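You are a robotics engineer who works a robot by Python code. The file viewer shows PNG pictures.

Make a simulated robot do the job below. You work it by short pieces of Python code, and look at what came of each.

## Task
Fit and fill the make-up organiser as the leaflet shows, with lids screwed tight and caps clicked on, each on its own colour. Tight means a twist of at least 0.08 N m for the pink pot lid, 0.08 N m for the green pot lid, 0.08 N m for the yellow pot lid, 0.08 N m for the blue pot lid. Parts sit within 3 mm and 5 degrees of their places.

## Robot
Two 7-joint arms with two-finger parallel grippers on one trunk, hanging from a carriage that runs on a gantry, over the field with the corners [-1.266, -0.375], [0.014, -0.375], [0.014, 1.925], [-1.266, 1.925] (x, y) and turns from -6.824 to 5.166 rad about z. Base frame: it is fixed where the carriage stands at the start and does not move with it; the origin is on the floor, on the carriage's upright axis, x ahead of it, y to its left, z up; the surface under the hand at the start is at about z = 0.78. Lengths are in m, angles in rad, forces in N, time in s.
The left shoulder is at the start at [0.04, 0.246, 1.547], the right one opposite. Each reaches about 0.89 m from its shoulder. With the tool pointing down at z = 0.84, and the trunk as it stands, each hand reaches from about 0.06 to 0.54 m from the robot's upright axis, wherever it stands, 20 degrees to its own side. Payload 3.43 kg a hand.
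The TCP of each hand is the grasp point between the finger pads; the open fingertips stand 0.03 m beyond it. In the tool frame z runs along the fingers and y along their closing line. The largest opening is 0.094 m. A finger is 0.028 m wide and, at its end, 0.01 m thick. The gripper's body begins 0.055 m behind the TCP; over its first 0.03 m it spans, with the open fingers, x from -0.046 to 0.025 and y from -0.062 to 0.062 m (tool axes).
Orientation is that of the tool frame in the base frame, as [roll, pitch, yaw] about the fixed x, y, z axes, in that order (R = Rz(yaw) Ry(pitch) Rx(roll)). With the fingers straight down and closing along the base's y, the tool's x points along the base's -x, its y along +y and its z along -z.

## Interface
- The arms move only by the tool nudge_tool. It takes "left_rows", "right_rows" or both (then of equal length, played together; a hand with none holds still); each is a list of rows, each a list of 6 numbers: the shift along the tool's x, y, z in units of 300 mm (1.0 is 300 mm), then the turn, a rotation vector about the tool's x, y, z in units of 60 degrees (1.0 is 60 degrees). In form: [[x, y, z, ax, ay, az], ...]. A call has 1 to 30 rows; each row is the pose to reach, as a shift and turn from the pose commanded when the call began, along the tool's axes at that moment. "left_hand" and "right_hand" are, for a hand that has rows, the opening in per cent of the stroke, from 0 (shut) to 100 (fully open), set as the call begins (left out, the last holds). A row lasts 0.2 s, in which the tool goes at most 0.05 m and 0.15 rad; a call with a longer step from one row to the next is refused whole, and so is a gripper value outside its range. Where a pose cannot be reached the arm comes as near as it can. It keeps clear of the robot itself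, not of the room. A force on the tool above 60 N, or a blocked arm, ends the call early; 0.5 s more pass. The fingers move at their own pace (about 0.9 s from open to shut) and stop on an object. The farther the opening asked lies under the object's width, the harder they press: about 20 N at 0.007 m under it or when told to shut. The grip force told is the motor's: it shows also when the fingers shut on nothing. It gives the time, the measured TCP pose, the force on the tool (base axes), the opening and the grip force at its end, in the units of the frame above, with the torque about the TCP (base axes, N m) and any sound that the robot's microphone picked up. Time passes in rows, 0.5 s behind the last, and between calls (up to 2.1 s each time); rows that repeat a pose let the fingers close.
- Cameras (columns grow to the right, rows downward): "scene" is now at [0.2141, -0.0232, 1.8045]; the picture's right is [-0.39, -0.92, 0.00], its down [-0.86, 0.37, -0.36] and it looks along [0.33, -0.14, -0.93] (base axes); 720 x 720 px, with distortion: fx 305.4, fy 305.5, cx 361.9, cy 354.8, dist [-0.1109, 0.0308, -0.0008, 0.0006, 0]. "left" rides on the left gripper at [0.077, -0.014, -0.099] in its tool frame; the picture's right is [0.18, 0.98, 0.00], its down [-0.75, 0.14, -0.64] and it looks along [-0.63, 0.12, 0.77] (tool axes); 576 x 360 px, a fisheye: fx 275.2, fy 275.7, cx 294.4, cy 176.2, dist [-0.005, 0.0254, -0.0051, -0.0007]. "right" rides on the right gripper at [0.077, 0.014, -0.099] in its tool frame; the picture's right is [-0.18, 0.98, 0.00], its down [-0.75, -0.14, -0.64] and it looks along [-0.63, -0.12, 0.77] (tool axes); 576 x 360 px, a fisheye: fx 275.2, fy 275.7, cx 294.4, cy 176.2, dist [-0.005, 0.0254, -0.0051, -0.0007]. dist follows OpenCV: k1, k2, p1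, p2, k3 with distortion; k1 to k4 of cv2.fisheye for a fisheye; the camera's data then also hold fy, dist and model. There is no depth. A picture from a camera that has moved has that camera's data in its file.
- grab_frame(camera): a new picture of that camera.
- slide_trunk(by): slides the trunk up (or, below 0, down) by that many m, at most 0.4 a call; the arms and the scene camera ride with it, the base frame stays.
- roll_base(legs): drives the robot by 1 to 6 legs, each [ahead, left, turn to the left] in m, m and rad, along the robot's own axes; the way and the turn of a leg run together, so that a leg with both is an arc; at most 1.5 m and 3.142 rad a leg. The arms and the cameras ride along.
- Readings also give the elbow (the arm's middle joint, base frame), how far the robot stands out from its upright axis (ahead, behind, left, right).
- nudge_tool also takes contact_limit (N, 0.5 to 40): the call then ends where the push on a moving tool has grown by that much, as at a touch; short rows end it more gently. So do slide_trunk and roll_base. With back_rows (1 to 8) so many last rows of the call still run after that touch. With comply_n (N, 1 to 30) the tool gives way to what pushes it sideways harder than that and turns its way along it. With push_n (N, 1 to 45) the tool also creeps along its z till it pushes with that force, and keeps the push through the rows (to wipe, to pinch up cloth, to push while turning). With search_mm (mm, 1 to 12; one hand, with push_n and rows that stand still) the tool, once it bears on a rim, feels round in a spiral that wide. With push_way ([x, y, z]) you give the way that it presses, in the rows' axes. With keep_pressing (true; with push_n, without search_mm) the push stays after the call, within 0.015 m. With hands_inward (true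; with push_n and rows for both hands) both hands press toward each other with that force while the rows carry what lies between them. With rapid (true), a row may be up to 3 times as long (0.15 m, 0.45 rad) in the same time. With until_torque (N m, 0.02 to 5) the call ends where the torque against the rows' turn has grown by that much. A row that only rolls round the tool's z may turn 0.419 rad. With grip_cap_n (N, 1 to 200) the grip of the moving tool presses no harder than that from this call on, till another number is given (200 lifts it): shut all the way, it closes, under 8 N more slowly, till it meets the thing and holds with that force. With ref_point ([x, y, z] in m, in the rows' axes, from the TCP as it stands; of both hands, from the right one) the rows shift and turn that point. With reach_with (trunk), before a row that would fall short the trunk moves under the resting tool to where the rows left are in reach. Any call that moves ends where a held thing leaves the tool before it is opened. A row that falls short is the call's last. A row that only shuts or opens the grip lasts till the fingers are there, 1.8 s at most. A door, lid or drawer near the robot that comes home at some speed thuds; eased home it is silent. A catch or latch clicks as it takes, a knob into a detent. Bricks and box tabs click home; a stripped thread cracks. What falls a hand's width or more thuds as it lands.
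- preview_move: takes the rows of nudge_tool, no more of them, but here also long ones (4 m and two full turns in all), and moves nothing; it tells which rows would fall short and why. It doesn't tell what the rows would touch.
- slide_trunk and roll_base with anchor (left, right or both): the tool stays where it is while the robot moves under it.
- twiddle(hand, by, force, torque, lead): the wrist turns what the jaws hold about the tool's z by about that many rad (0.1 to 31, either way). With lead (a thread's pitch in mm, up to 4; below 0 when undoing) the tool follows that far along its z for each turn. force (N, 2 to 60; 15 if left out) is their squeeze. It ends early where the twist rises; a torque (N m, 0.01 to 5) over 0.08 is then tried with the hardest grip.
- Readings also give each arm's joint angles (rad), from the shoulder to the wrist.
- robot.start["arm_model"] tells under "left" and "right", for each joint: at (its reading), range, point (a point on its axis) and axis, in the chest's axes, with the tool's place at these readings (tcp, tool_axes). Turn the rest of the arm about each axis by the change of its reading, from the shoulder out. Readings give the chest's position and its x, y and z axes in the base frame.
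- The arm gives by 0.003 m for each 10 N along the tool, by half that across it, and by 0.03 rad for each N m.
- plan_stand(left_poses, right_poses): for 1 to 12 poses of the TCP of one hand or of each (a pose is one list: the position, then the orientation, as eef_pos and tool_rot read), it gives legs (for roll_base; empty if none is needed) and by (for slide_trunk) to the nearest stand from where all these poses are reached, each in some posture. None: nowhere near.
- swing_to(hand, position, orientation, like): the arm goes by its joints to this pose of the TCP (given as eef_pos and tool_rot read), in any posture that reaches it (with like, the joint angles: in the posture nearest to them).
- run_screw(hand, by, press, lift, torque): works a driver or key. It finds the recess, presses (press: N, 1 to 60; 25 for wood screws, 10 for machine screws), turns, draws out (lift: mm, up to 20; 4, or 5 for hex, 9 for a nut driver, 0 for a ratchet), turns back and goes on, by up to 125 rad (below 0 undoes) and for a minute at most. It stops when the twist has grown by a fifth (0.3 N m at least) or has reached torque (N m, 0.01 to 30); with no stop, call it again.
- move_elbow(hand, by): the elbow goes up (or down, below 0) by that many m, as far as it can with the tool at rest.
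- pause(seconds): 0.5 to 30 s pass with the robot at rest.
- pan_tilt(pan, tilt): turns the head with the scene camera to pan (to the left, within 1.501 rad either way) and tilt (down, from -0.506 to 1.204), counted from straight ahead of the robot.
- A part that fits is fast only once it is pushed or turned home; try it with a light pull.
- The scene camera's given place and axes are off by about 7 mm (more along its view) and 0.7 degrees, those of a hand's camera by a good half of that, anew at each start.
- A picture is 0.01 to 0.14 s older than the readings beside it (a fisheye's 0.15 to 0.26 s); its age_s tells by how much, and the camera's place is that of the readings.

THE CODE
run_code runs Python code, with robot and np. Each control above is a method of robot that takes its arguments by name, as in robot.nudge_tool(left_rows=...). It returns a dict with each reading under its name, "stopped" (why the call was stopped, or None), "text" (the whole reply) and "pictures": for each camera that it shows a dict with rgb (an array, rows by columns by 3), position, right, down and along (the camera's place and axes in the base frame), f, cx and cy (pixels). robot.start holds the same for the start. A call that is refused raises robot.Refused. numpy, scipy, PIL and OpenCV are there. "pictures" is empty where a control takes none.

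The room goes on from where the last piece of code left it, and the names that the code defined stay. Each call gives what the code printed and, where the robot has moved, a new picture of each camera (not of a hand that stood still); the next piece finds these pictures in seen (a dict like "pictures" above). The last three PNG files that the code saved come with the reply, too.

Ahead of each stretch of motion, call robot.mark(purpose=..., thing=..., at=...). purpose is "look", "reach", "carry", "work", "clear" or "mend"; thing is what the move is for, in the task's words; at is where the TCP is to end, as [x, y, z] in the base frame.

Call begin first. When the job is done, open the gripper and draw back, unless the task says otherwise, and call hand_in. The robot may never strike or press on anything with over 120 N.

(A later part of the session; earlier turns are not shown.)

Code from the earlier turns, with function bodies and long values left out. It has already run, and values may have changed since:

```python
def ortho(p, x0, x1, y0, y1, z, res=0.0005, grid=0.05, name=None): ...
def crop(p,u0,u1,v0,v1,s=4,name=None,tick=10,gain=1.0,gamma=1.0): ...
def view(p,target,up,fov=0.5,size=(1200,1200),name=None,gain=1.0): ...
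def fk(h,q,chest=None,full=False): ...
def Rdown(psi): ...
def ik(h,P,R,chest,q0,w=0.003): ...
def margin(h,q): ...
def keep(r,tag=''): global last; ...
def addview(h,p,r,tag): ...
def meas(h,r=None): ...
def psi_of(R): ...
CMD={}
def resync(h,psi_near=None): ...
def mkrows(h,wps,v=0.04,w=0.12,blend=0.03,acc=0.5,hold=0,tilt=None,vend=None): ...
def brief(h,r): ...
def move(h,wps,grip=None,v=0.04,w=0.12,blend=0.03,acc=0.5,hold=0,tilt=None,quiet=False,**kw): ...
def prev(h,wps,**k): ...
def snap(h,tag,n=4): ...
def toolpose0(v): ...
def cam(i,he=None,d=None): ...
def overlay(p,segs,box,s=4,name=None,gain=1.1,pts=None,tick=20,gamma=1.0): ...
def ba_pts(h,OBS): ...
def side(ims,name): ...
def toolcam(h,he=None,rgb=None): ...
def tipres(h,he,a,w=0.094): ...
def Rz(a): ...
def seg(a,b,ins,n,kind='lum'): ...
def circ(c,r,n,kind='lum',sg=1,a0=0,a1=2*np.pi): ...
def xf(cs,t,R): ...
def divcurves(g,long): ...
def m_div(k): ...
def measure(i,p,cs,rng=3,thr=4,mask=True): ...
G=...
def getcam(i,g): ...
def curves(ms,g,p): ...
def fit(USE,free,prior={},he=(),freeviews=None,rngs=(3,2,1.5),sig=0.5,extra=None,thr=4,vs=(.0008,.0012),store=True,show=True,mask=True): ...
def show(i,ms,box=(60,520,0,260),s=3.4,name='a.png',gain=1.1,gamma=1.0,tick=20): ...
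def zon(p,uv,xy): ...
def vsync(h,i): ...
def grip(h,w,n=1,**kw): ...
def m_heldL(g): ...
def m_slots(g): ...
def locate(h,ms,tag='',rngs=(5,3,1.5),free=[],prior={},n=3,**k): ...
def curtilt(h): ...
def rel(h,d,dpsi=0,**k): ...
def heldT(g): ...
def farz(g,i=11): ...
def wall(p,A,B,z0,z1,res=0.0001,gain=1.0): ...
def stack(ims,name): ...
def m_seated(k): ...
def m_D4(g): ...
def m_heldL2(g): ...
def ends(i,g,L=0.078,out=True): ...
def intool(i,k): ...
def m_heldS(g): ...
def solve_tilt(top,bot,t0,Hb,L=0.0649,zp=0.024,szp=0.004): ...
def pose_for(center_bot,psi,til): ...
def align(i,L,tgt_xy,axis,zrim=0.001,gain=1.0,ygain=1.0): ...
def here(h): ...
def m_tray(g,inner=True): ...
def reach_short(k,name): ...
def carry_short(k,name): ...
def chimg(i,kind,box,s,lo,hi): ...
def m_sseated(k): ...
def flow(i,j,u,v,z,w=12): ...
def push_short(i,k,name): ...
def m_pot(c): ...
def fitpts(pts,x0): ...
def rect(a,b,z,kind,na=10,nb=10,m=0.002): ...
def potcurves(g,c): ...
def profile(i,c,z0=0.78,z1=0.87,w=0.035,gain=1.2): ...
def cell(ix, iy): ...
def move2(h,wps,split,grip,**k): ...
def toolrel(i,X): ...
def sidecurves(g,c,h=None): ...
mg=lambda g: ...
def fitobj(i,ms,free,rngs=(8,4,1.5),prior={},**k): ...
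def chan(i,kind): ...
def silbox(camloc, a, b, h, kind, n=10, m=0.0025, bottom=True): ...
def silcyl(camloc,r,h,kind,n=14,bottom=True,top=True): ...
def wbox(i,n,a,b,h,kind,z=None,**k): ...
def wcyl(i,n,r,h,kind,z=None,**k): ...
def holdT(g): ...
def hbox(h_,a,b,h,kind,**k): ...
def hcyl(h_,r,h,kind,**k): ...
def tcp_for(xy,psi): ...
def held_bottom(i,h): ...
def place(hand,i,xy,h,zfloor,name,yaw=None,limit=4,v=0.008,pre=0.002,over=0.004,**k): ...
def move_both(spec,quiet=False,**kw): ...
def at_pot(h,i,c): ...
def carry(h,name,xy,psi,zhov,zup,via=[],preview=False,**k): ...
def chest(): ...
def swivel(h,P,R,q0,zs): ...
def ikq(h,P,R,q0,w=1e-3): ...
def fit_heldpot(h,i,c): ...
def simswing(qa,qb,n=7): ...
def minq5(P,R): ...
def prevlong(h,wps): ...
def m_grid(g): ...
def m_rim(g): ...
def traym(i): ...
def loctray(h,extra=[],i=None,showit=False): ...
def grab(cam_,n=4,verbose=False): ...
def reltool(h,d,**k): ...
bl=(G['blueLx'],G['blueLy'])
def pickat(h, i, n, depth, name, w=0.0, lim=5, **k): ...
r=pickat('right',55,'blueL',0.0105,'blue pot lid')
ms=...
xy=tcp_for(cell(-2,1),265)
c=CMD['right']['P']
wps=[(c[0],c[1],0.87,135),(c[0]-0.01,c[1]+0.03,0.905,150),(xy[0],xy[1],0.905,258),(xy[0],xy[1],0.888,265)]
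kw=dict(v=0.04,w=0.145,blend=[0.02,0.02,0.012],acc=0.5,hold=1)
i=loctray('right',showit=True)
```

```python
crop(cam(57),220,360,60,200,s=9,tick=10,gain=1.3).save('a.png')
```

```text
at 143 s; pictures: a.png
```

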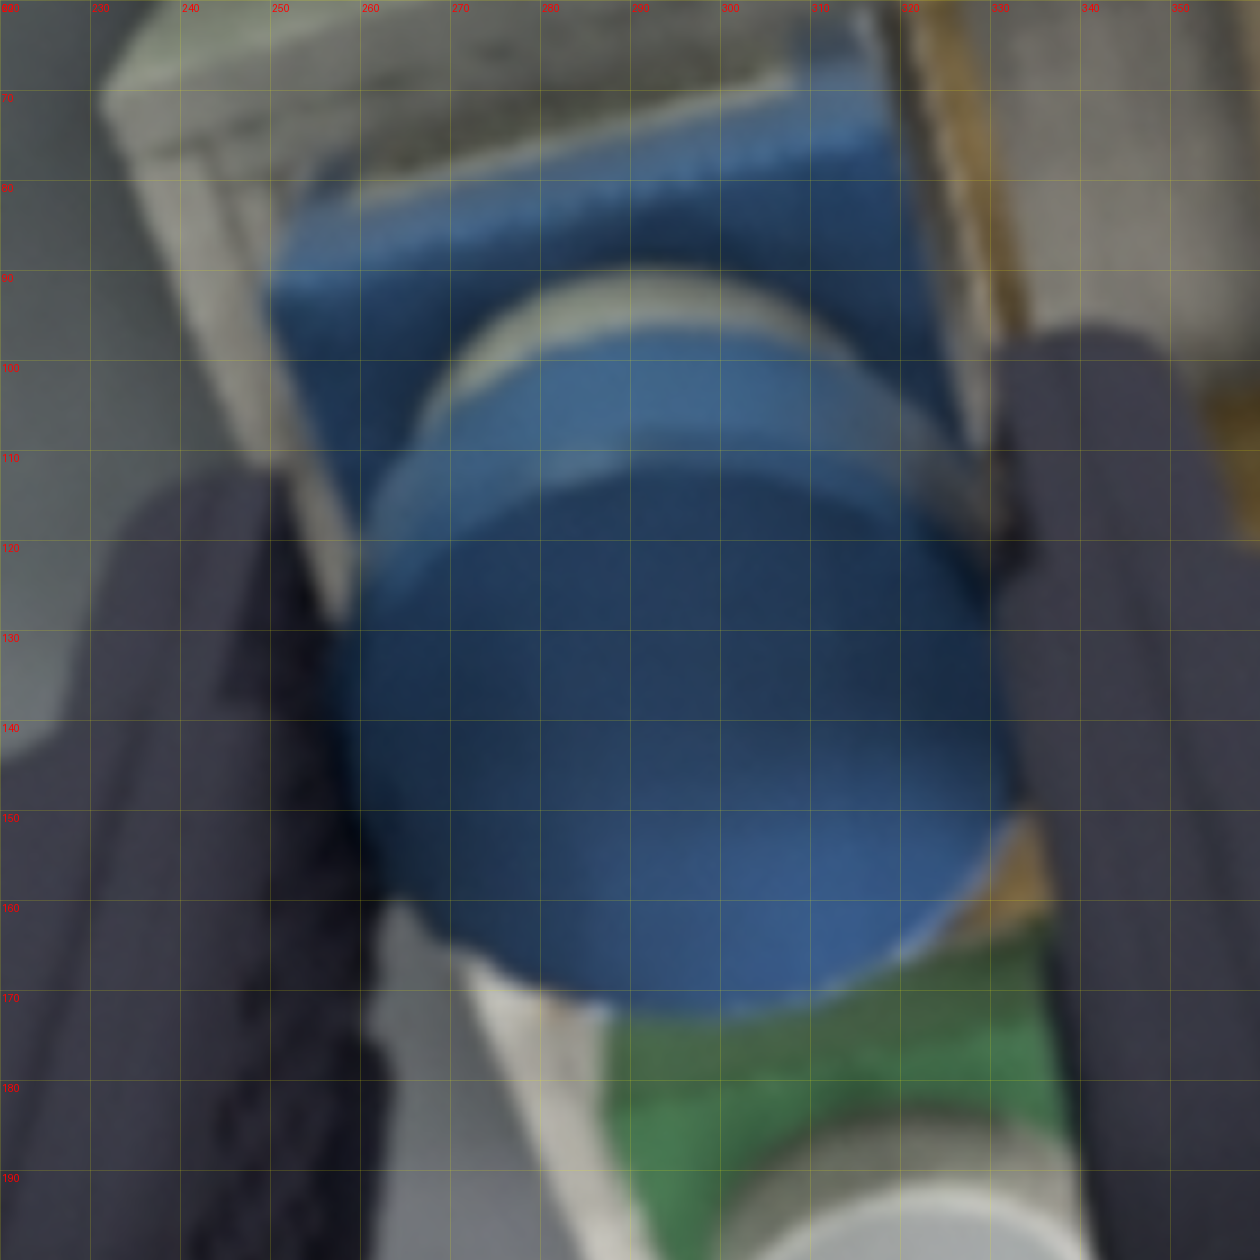

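```python
G.setdefault('nr',0.017); G.setdefault('ntop',0.8437)
for n,(ix,iy) in dict(pink=(2,-1),green=(-2,-1),yellow=(2,1),blue=(-2,1)).items():
    G.setdefault(n+'Nx',cell(ix,iy)[0]); G.setdefault(n+'Ny',cell(ix,iy)[1])
def neckm(i,n,top=True,half=1.1):
    d=cam(i)['position'][:2]-[G[n+'Nx'],G[n+'Ny']]; a0=np.arctan2(d[1],d[0])
    def f(g):
        cs=[circ([g[n+'Nx'],g[n+'Ny'],g['ptop']],g['nr'],14,'n:'+n,sg=-1,a0=a0-half,a1=a0+half*1.14)]
        if top: cs.append(circ([g[n+'Nx'],g[n+'Ny'],g['ntop']],g['nri'],24,'lum',sg=-1))
        return cs
    return f
ms57=[neckm(57,'blue',False,0.9),neckm(57,'yellow'),neckm(57,'pink'),neckm(57,'green')]
ms54=[neckm(54,'green')]
fr=[n+'N'+k for n in ('pink','green','yellow','blue') for k in 'xy']+['nr','ptop','ntop','nri']
fit({57:ms57,54:ms54},fr,prior={'ptop':(0.8326,0.001),'ntop':(0.8437,0.001),'nr':(0.017,0.0005),'nri':(0.0142,0.0003)},freeviews=[],rngs=(4,2,1.5),thr=2)
for n,(ix,iy) in dict(pink=(2,-1),green=(-2,-1),yellow=(2,1),blue=(-2,1)).items(): print(n,np.round((np.array([G[n+'Nx'],G[n+'Ny']])-cell(ix,iy))*1e3,1))
show(57,ms57,box=(220,490,40,220),s=5.5)
```

```text
pinkNx 244.41(0.21) pinkNy -100.64(0.33) greenNx 142.93(0.18) greenNy -101.17(0.26) yellowNx 244.06(0.19) yellowNy -25.26(0.18) blueNx 141.66(0.21) blueNy -25.59(0.23) nr 16.87(0.20) ptop 835.76(0.39) ntop 845.63(0.30) nri 14.14(0.06)
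 view 57 n 103 mad 0.14 d 
 view 54 n 38 mad 0.20 d 
pink [-0.8  0.7]
green [0.3 0.3]
yellow [-1.1 -0.3]
blue [-0.9 -0.6]
at 143 s; pictures: a.png
```

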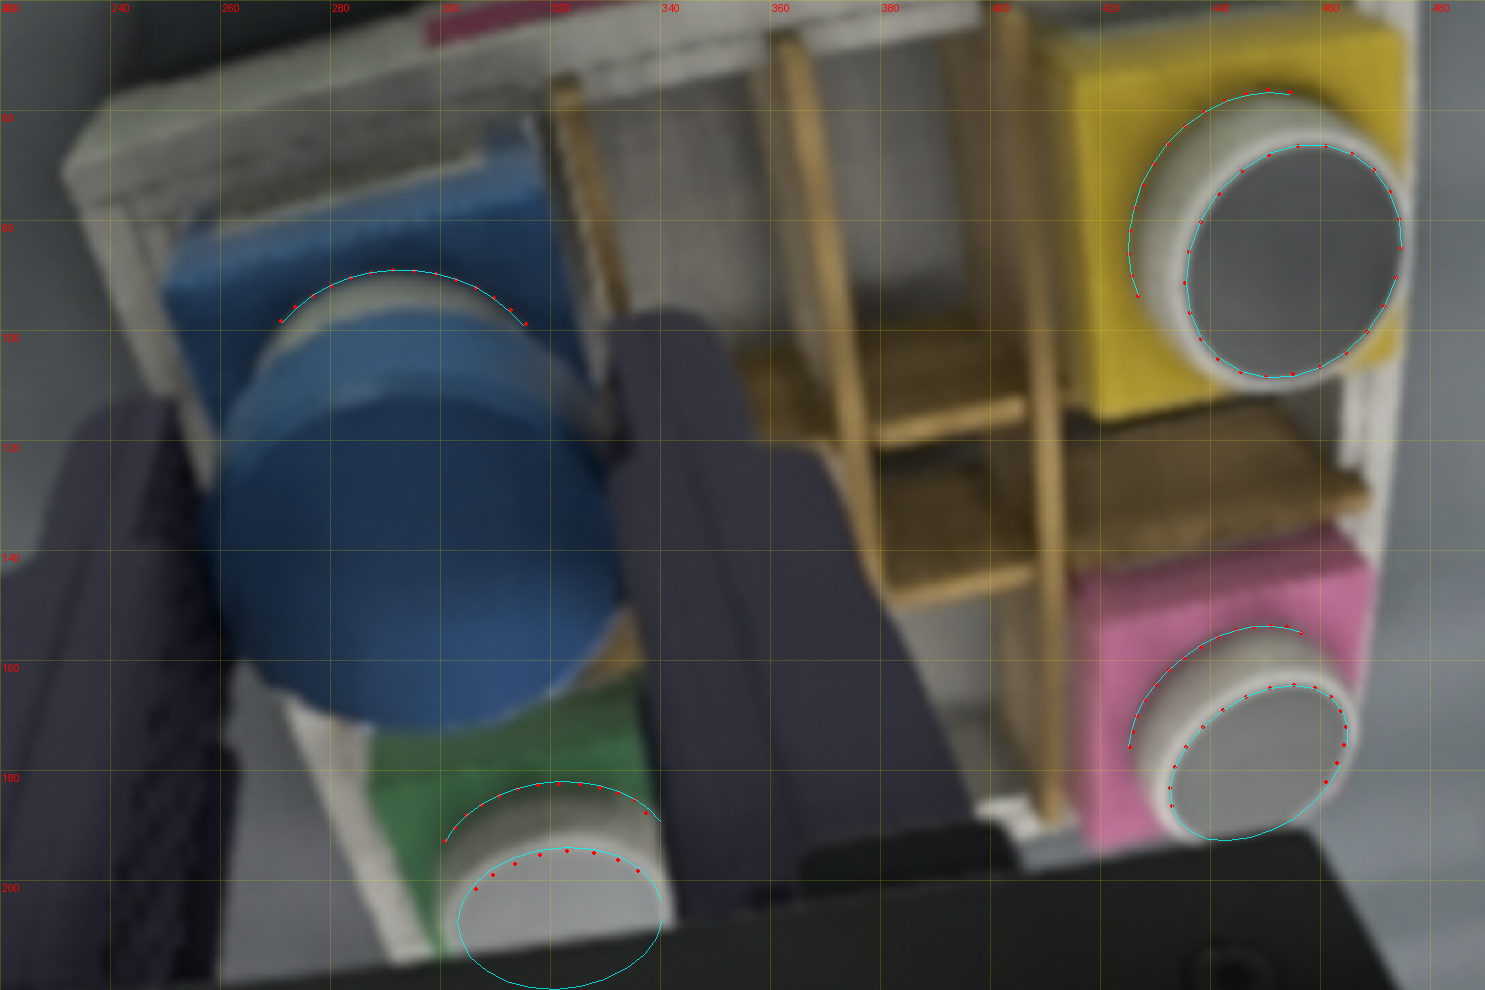

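```python
def lidm(col,near=None,far=True,bot=True):
    def f(g):
        t,R=holdT(g); cs=[]
        c=R.T@(toolcam('right')['position']-t); a0=np.arctan2(c[1],c[0])
        if far: cs.append(circ([0,0,0],g['lr'],16,'n:'+col,a0=a0+np.pi-1.1,a1=a0+np.pi+1.2))
        if bot: cs.append(circ([0,0,-g['lh']],g['lr'],10,'n:'+col,a0=a0-0.7,a1=a0+0.8))
        if near: cs.append(circ([0,0,0],g['lr'],12,'lum',a0=a0-0.8,a1=a0+0.9))
        return xf(cs,t,R)
    return ('tool',f)
for r_ in (0.0198,0.0202):
    G['lr']=r_
    fit({56:[lidm('blue',True)],57:[lidm('blue')]},['hx','hy','hz','lh'],prior={'hz':(0.0185,0.005)},freeviews=[],rngs=(4,2,1.5),thr=1.5)
side([show(56,[lidm('blue',True)],box=(240,350,80,190),s=7,name=None,gain=1.6),show(57,[lidm('blue',True)],box=(240,350,80,190),s=7,name=None,gain=1.4)],'a.png')
```

```text
hx -1.02(0.24) hy 0.18(0.12) hz 15.49(0.36) lh 12.60(0.31)
 view 56 n 37 mad 0.20 d 
 view 57 n 24 mad 0.22 d 
hx -2.51(0.24) hy -0.09(0.12) hz 17.82(0.37) lh 12.84(0.32)
 view 56 n 37 mad 0.19 d 
 view 57 n 24 mad 0.22 d
at 143 s; pictures: a.png
```

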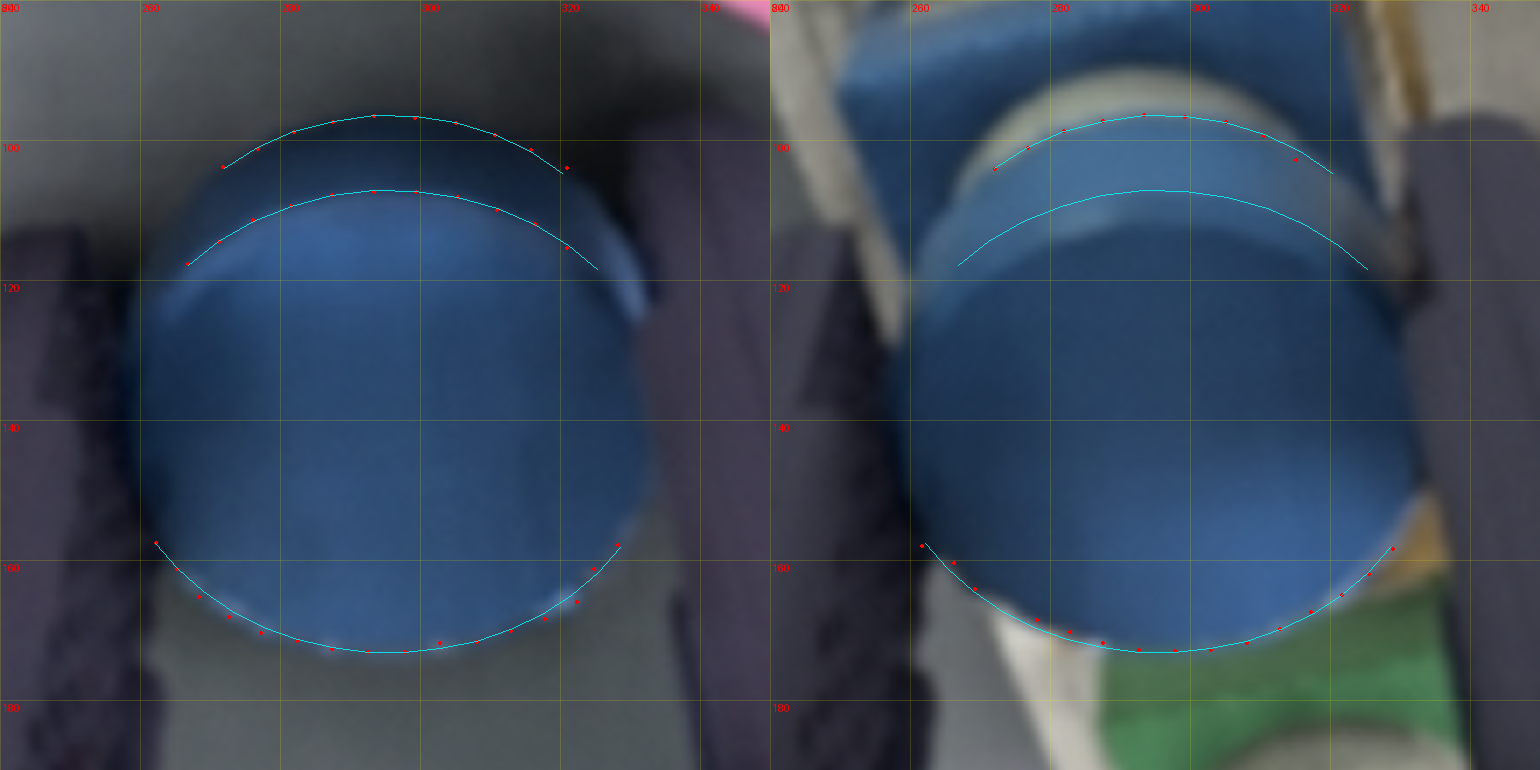

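```python
G.update(lr=0.0203,hx=-0.0028,hy=-0.0001,hz=0.0183,lh=0.0129)
r=place('right',57,(G['blueNx'],G['blueNy']),G['lh'],0.838,'blue pot lid',limit=3,v=0.004,pre=0.004,over=0.003)
i=loctray('right')
B,Rw=held_bottom(i,G['lh']); print('lid bottom',np.round(B,4))
fit({i:[lidm('blue')]},['hx','hy'],freeviews=[],rngs=(3,1.5),thr=1.5,store=False)
show(i,[lidm('blue',True),neckm(i,'blue',False)],box=(220,370,60,200),s=8,gain=1.4)
```

```text
bottom [ 0.1435 -0.0253  0.8565] correct [ -1.8  -0.3 -18.5] yaw 0.00 up axis [   4.   -1. 1000.]
t 145.3 right pos [ 0.141  -0.0228  0.8712] psi -95.26 err mm [-0.1 -0.4  4.7] rot mrad [ 0.  3. -5.] 
  F [0.1, 1.3, -0.6] M [0.02, -0.01, 0.02] w 0.0402 gf 19.4 q [1.007, -0.188, -2.129, 1.625, -1.164, -0.574, -2.292] elb [0.0044, -0.2593, 1.2386] chest 1.4265 
  ["right joints allow a turn about the tool's z of: [5.585, -0.873]", 'stops so far: 1', "stopped in row 8 (right hand): the force on the tool changed by as much as was asked; the commanded pose now lies on the row's line, as far along as the tool got"]
 tray -> 58 inliers 107/142 d [ 1.   0.2  0.2 -0.8  1.3  1. ] P [ 0.142  -0.0229  0.8714] psi -95.16 z [-3.4 -0.1] vs cmd [ 1.  -0.1  0.2]
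lid bottom [ 0.1415 -0.0257  0.8402]
hx -2.69(0.13) hy 0.51(0.18)
 view 58 n 16 mad 0.21 d
at 145 s; pictures: scene, right, a.png
```

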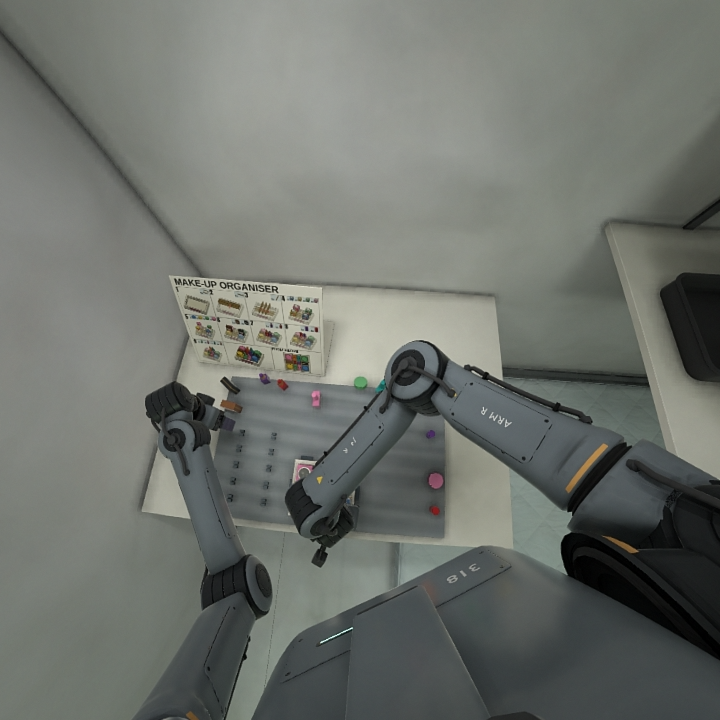

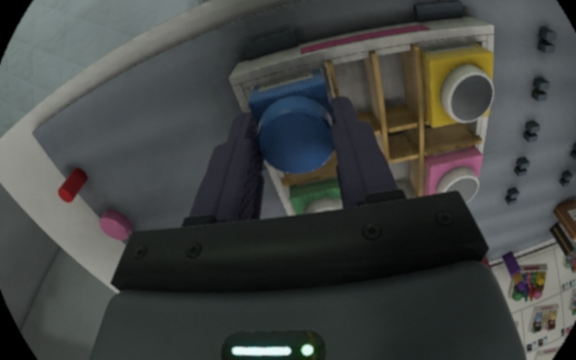

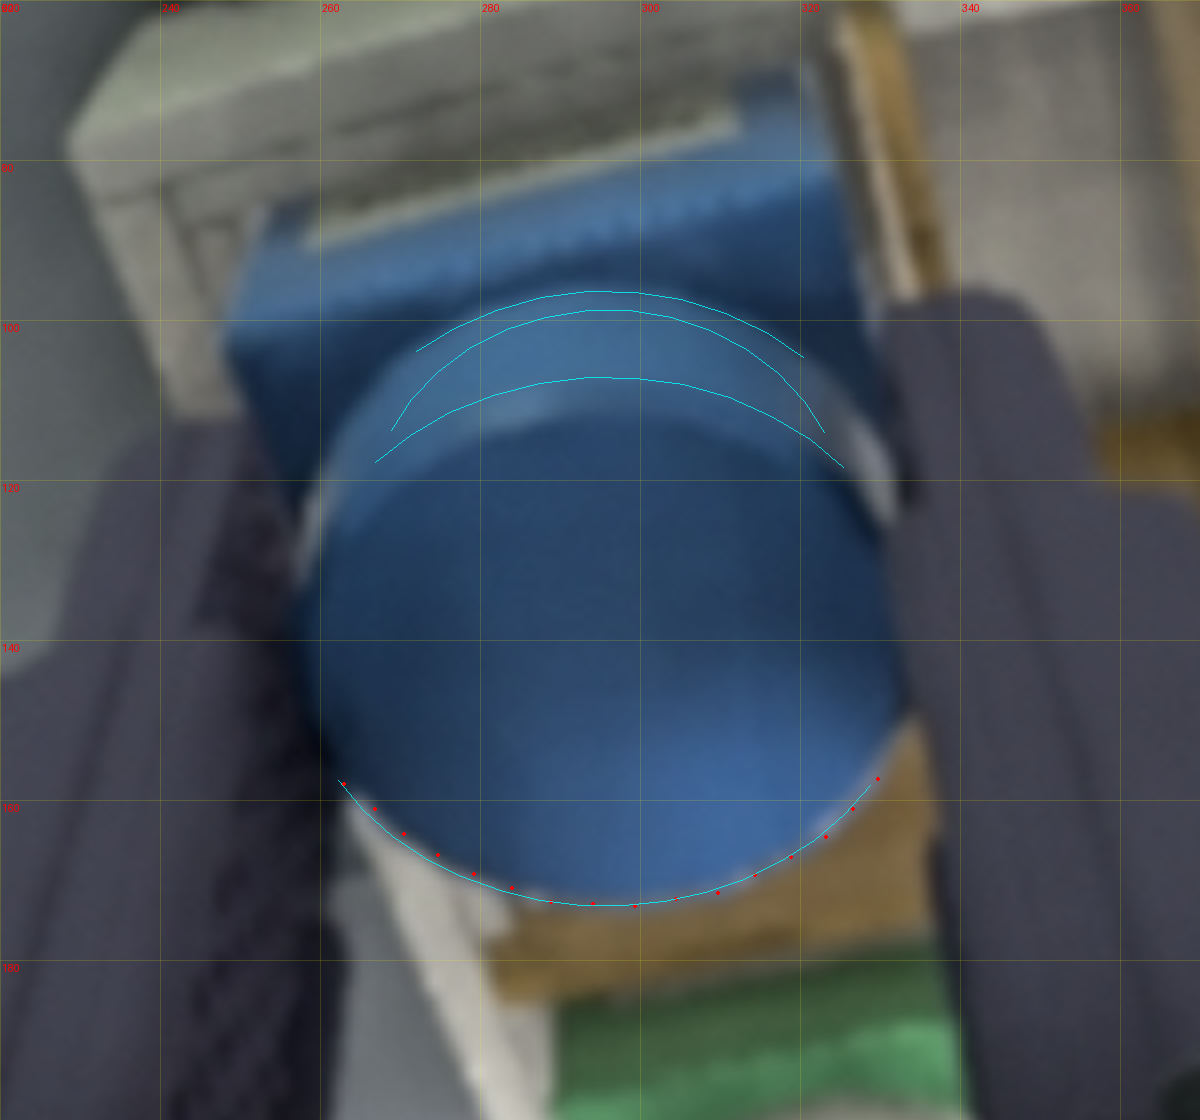

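```python
def screwrows(total,step,ramp=(0.4,0.75)):
    st=list(np.array(ramp)*step)
    while sum(st)+step*0.5<total and len(st)<30: st.append(step)
    a=np.minimum(np.cumsum(st),total)
    return [[0.,0.,0.,0.,0.,float(np.degrees(x)/60)] for x in a]
rows=screwrows(4.4,0.148); print(len(rows),rows[-1][-1]*60)
vsync('right',58)
robot.mark(purpose='work',thing='blue pot lid',at=[0.1415,-0.0257,0.868])
r=keep(robot.nudge_tool(right_rows=rows,ref_point=[G['hx'],G['hy'],0.0],push_n=4,until_torque=0.12,grip_cap_n=14),'right')
print(r['text'])
```

```text
30 247.18545197533982
vsync [ 1.  -0.1  0.2] [-0.3  0.8  1.8]
t: 151.9
left_eef_pos: [0.4756, -0.2049, 0.9306]
left_tool_rot: [-3.14, -0.002, 1.39]
left_ft_force: [-0.3, -0.3, -0.1]
left_moment: [0.0, 0.03, 0.02]
left_grip_width: 0.0664
left_finger_force: 0.1
left_joint angles: [0.138, 0.019, 0.068, 1.587, 0.059, -1.728, -0.784]
left_elbow: [0.2837, 0.0997, 1.0953]
right_eef_pos: [0.1385, -0.0251, 0.8684]
right_tool_rot: [3.141, -0.002, -2.838]
right_ft_force: [1.6, -0.2, 3.3]
right_moment: [-0.01, -0.16, 0.03]
right_grip_width: 0.0403
right_finger_force: 12.2
right_joint angles: [0.579, 0.003, -1.637, 1.557, -1.48, -0.99, 1.714]
right_elbow: [-0.0869, -0.2055, 1.1427]
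right joints allow a turn about the tool's z of: [1.222, -5.236]
trunk travel left (down, up): [-0.58, 0.201]
robot x, y, heading: [0.0026, 0.0878, -1.095]
stands out: [0.527, 0.094, 0.34, 0.304]
chest position: [0.0037, 0.0876, 1.4266]
chest axes: [[0.4592, -0.8883, 0.0003], [0.8883, 0.4592, 0.0004], [-0.0005, 0.0001, 1.0]]
head pan, tilt: [-0.405, 1.201]
stops so far: 1
at 152 s; pictures: scene, right
```

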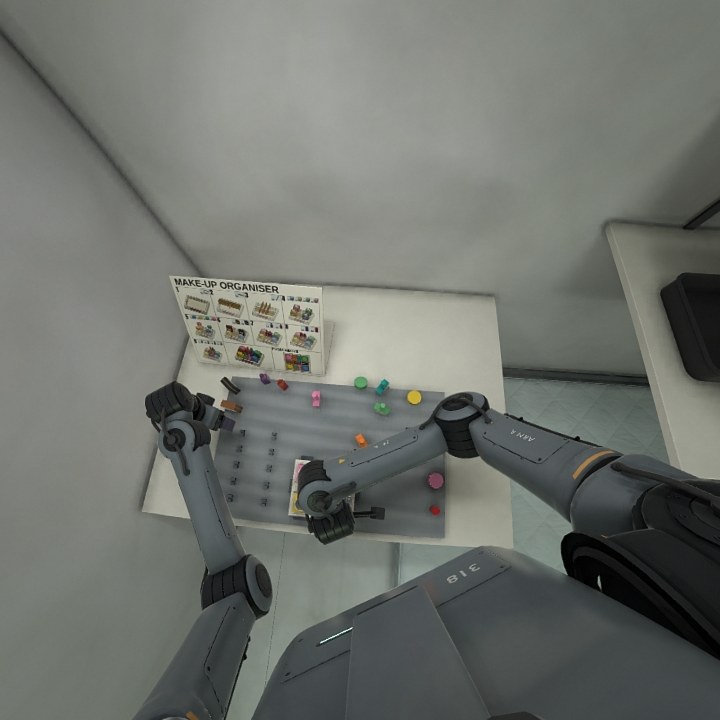

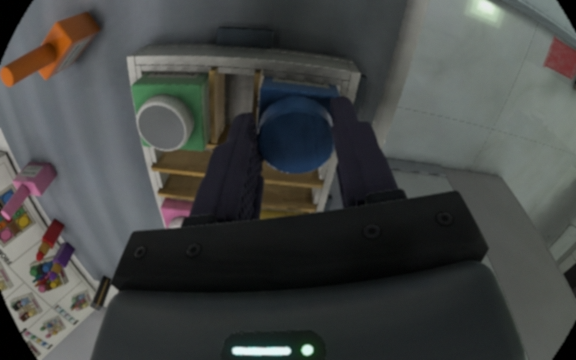

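```python
rows=screwrows(1.12,0.12); print(len(rows),rows[-1][-1]*60)
r=keep(robot.nudge_tool(right_rows=rows,ref_point=[G['hx'],G['hy'],0.0],push_n=4,until_torque=0.12),'right')
resync('right',-40); brief('right',r)
i=loctray('right')
B,Rw=held_bottom(i,G['lh']); print('lid bottom',np.round(B,4))
show(i,[lidm('blue',True),neckm(i,'blue',False)],box=(220,370,60,200),s=8,gain=1.6)
```

```text
10 62.910765905364386
t 154.4 right pos [ 0.1377 -0.024   0.8679] psi -45.35 err mm [0. 0. 0.] rot mrad [0. 0. 0.] 
  F [2.4, 0.2, 4.0] M [0.03, 0.0, 0.01] w 0.0403 gf 12.3 q [0.562, 0.002, -1.623, 1.552, -1.485, -1.009, 2.8] elb [-0.0898, -0.2036, 1.1419] chest 1.4265 
  ["right joints allow a turn about the tool's z of: [0.175, -6.283]", 'stops so far: 1']
 tray -> 59 inliers 38/66 d [ 3.1  0.9 -1.2 -0.6  0.4  1.4] P [ 0.1414 -0.0234  0.8671] psi -45.28 z [-0.4 -1.9] vs cmd [ 3.7  0.6 -0.8]
lid bottom [ 0.1433 -0.0255  0.8359]
at 154 s; pictures: scene, right, a.png
```

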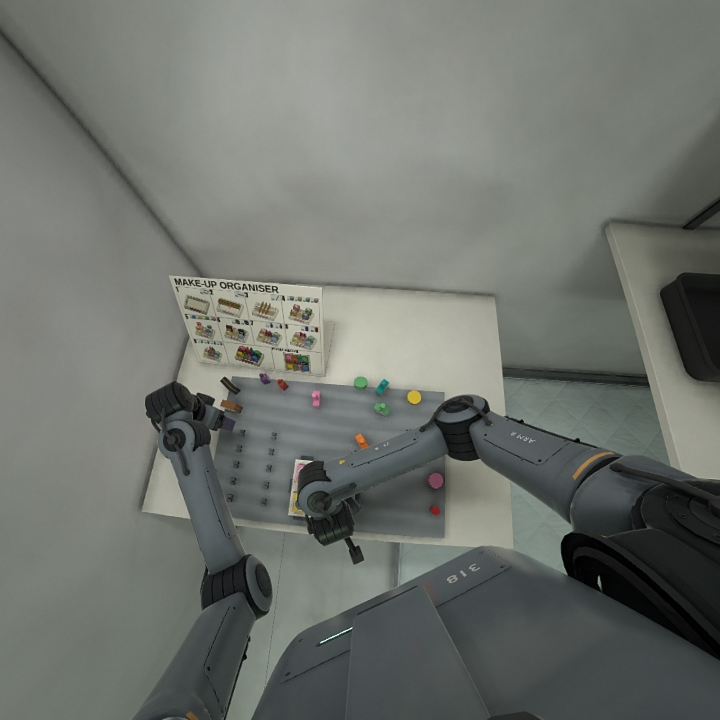

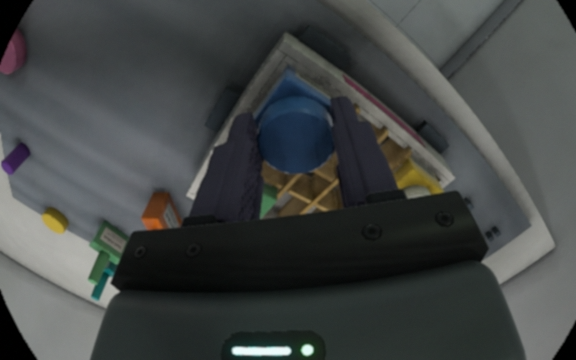

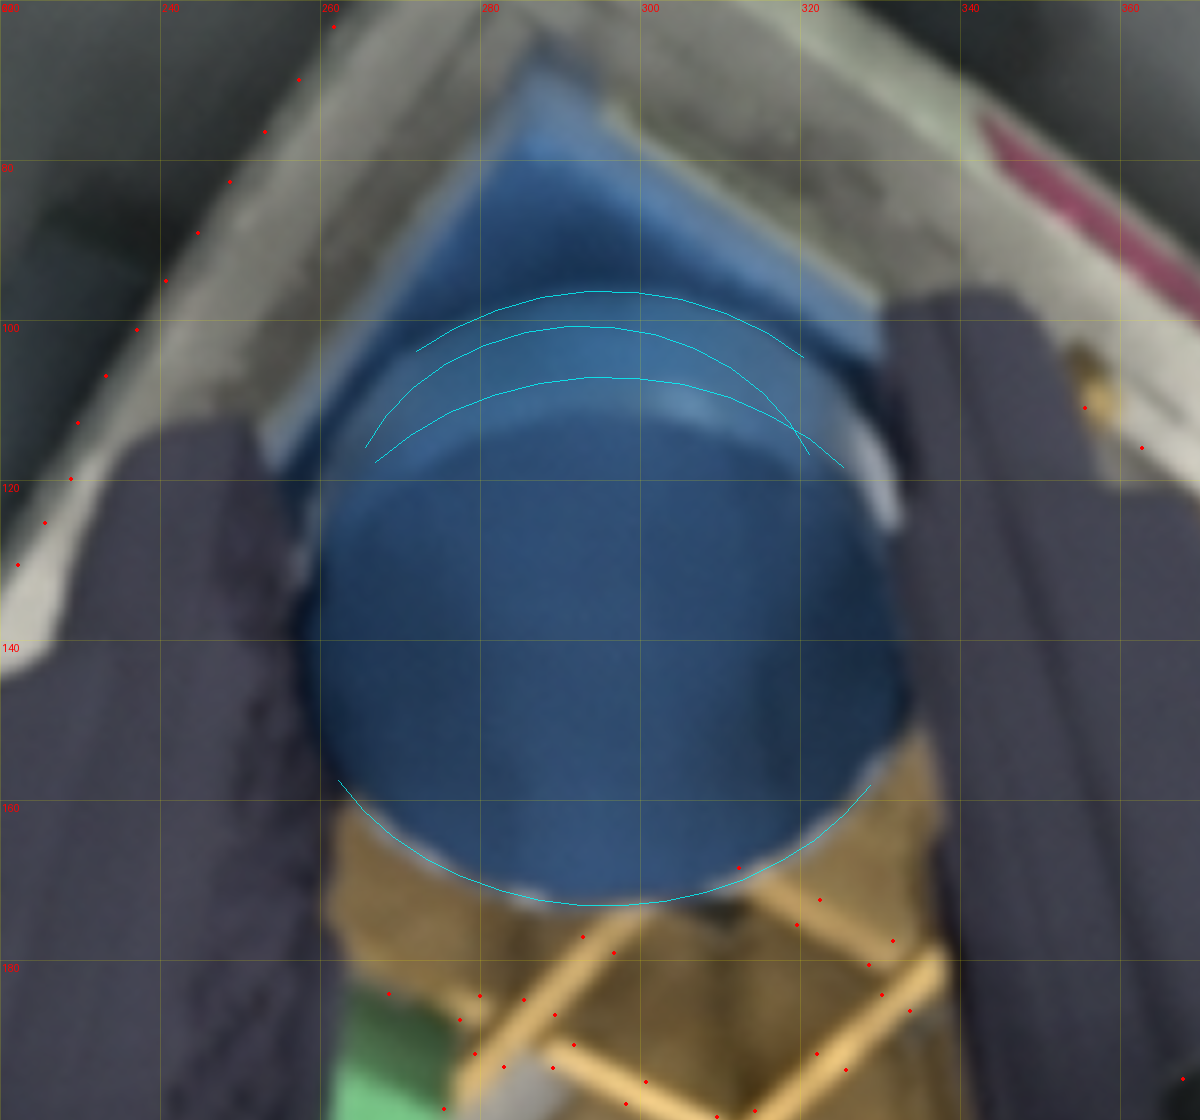

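```python
def rewind(h,deg,shift):
    tot=np.radians(deg); a=[0.1,0.35]
    while a[-1]<tot-0.55: a.append(a[-1]+0.4)
    a+= [max(tot-0.15,a[-1]),tot] if tot-0.15>a[-1]+0.02 else [tot]
    s=list(np.array(shift)/0.3)
    return [[float(x) for x in s+[0,0,-np.degrees(t)/60]] for t in a]
robot.mark(purpose='work',thing='blue pot lid',at=[0.1415,-0.0257,0.869])
r=keep(robot.nudge_tool(right_rows=[[0,0,-0.001/0.3,0,0,0]],right_hand=0.053/0.094*100),'right'); brief('right',r)
rows=rewind('right',180,[-0.0028,-0.0001,-0.0015]); print([round(x[5]*60) for x in rows])
r=keep(robot.nudge_tool(right_rows=rows+[rows[-1]]),'right'); resync('right',135); brief('right',r)
i=loctray('right')
g=fit({i:[lidm('blue')]},['hx','hy'],freeviews=[],rngs=(5,3,1.5),thr=1.5,store=False)
show(i,[lidm('blue',True),neckm(i,'blue',False)],box=(220,370,60,200),s=8,gain=1.6)
```

```text
t 155.6 right pos [ 0.1383 -0.0252  0.8695] psi -45.01 err mm [ 0.6 -1.2  1.6] rot mrad [3. 3. 6.] 
  F [0.1, -0.4, 0.2] M [0.0, -0.01, -0.02] w 0.0535 gf 0.1 q [0.604, -0.003, -1.674, 1.56, -1.459, -0.967, 2.82] elb [-0.0795, -0.2142, 1.1434] chest 1.4267 
  ["right joints allow a turn about the tool's z of: [0.175, -6.283]", 'stops so far: 1']
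[-6, -20, -43, -66, -89, -112, -135, -158, -171, -180]
t 158.1 right pos [ 0.1397 -0.025   0.869 ] psi 135.25 err mm [0. 0. 0.] rot mrad [0. 0. 0.] 
  F [-0.2, -0.8, 0.5] M [0.0, 0.0, 0.01] w 0.0535 gf 0.2 q [1.021, -0.192, -2.15, 1.627, -1.138, -0.565, -0.028] elb [0.0069, -0.2578, 1.2429] chest 1.4292 
  ["right joints allow a turn about the tool's z of: [3.316, -3.142]", 'stops so far: 1']
 tray -> 60 inliers 86/113 d [ 2.1 -1.6  0.1 -3.   3.5 -6.1] P [ 0.1411 -0.0256  0.8699] psi 134.89 z [-0.8 -3.9] vs cmd [ 1.4 -0.6  0.9]
hx -5.24(0.14) hy -1.28(0.31)
 view 60 n 10 mad 0.29 d
at 158 s; pictures: scene, right, a.png
```

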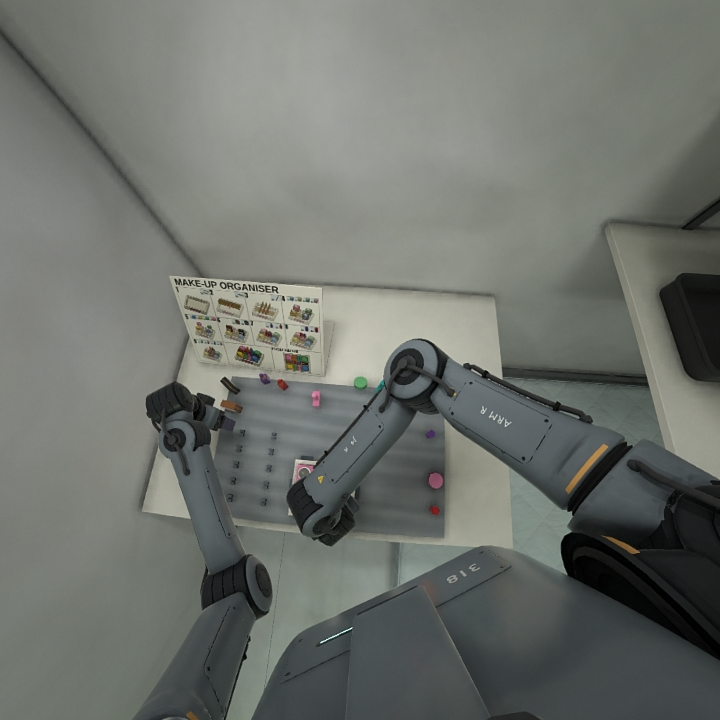

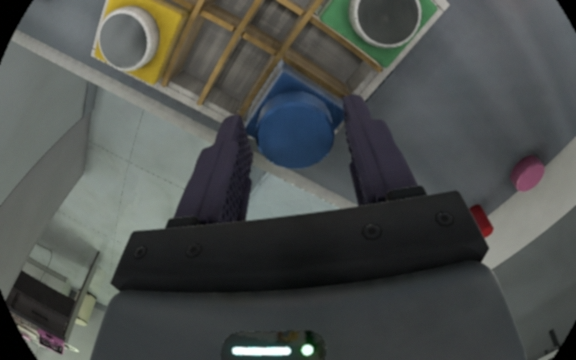

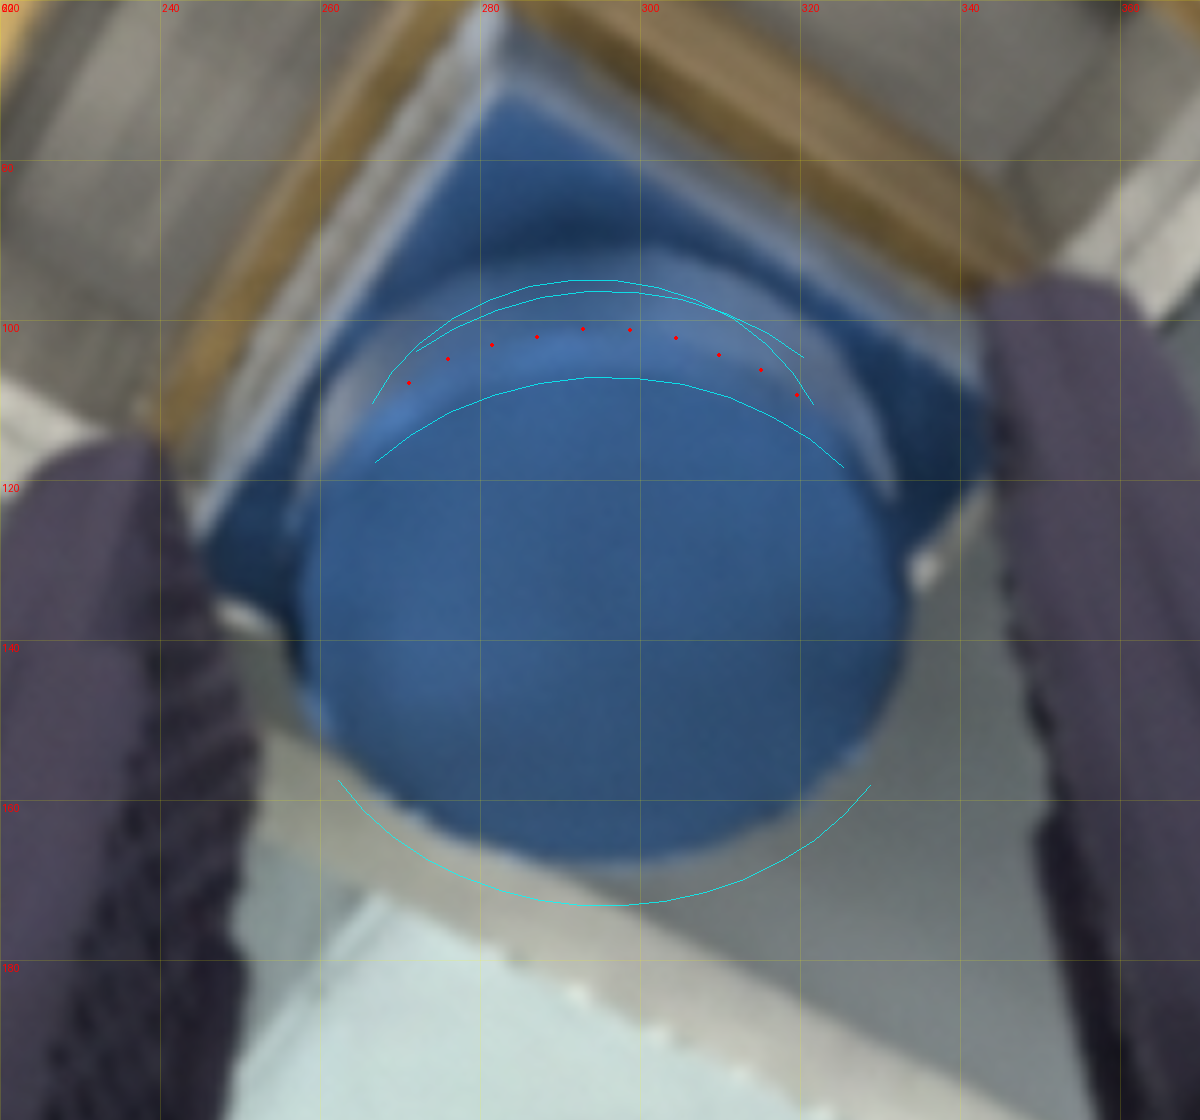

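```python
grip('right',0.0)
rows=screwrows(3.1,0.12); print(len(rows),rows[-1][-1]*60)
r=keep(robot.nudge_tool(right_rows=rows,push_n=3,until_torque=0.12),'right')
resync('right',50); brief('right',r)
```

```text
t 159.6 right pos [ 0.1402 -0.0251  0.8691] psi 135.25 err mm [ 0.5 -0.1  0.1] rot mrad [0. 0. 0.] 
  F [-0.3, -0.1, 0.1] M [0.0, 0.01, 0.0] w 0.0404 gf 12.0 q [1.021, -0.192, -2.15, 1.627, -1.136, -0.565, -0.028] elb [0.0039, -0.2613, 1.2424] chest 1.4292 
  ["right joints allow a turn about the tool's z of: [3.316, -3.142]", 'stops so far: 1']
27 177.6169164905552
t 164.5 right pos [ 0.1412 -0.026   0.8686] psi 1.70 err mm [0. 0. 0.] rot mrad [0. 0. 0.] 
  F [0.2, 0.4, 0.2] M [0.03, 0.0, -0.01] w 0.0404 gf 11.7 q [0.627, -0.005, -1.695, 1.56, -1.428, -0.944, 2.0] elb [-0.0785, -0.2171, 1.1521] chest 1.4292 
  ["right joints allow a turn about the tool's z of: [1.047, -5.411]", 'stops so far: 1', 'stopped in row 21 (right hand): the torque grew by the amount asked; the commanded pose is now the measured one']
at 165 s; pictures: scene, right
```

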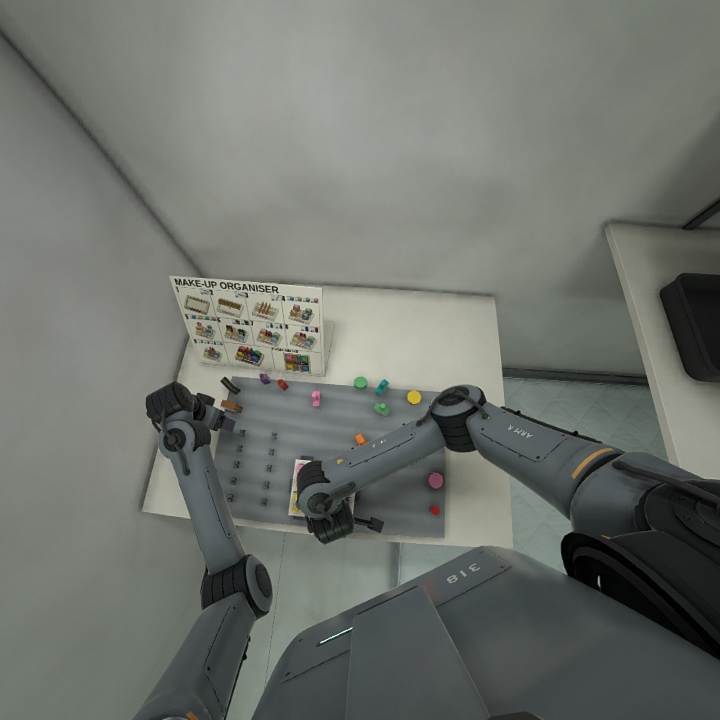

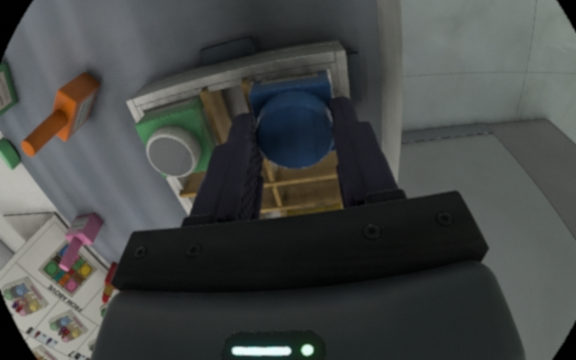

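```python
rows=[[0.,0.,0.,0.,0.,float(np.degrees(x)/60)] for x in (0.015,0.03,0.045,0.045,0.045)]
r=keep(robot.nudge_tool(right_rows=rows,until_torque=0.25),'right')
resync('right',0); brief('right',r)
i=loctray('right')
G['bluePx'],G['bluePy'],G['bluePa']=G['blueNx'],G['blueNy'],0
show(i,traym(i)+[lidm('blue',True)],box=(110,400,20,230),s=5,gain=1.5)
```

```text
t 165.7 right pos [ 0.1413 -0.0244  0.8685] psi -0.66 err mm [0. 0. 0.] rot mrad [0. 0. 0.] 
  F [1.3, -0.1, -0.3] M [0.01, -0.06, 0.07] w 0.0404 gf 11.6 q [0.688, -0.021, -1.768, 1.569, -1.386, -0.888, 2.079] elb [-0.0683, -0.2315, 1.1599] chest 1.4294 
  ["right joints allow a turn about the tool's z of: [0.873, -5.411]", 'stops so far: 1']
 tray -> 61 inliers 77/99 d [-0.5 -0.6  0.5  0.   0.3  0.6] P [ 0.142  -0.0254  0.8689] psi -0.53 z [ 7.9 -1.1] vs cmd [ 0.7 -1.   0.4]
at 166 s; pictures: scene, a.png
```

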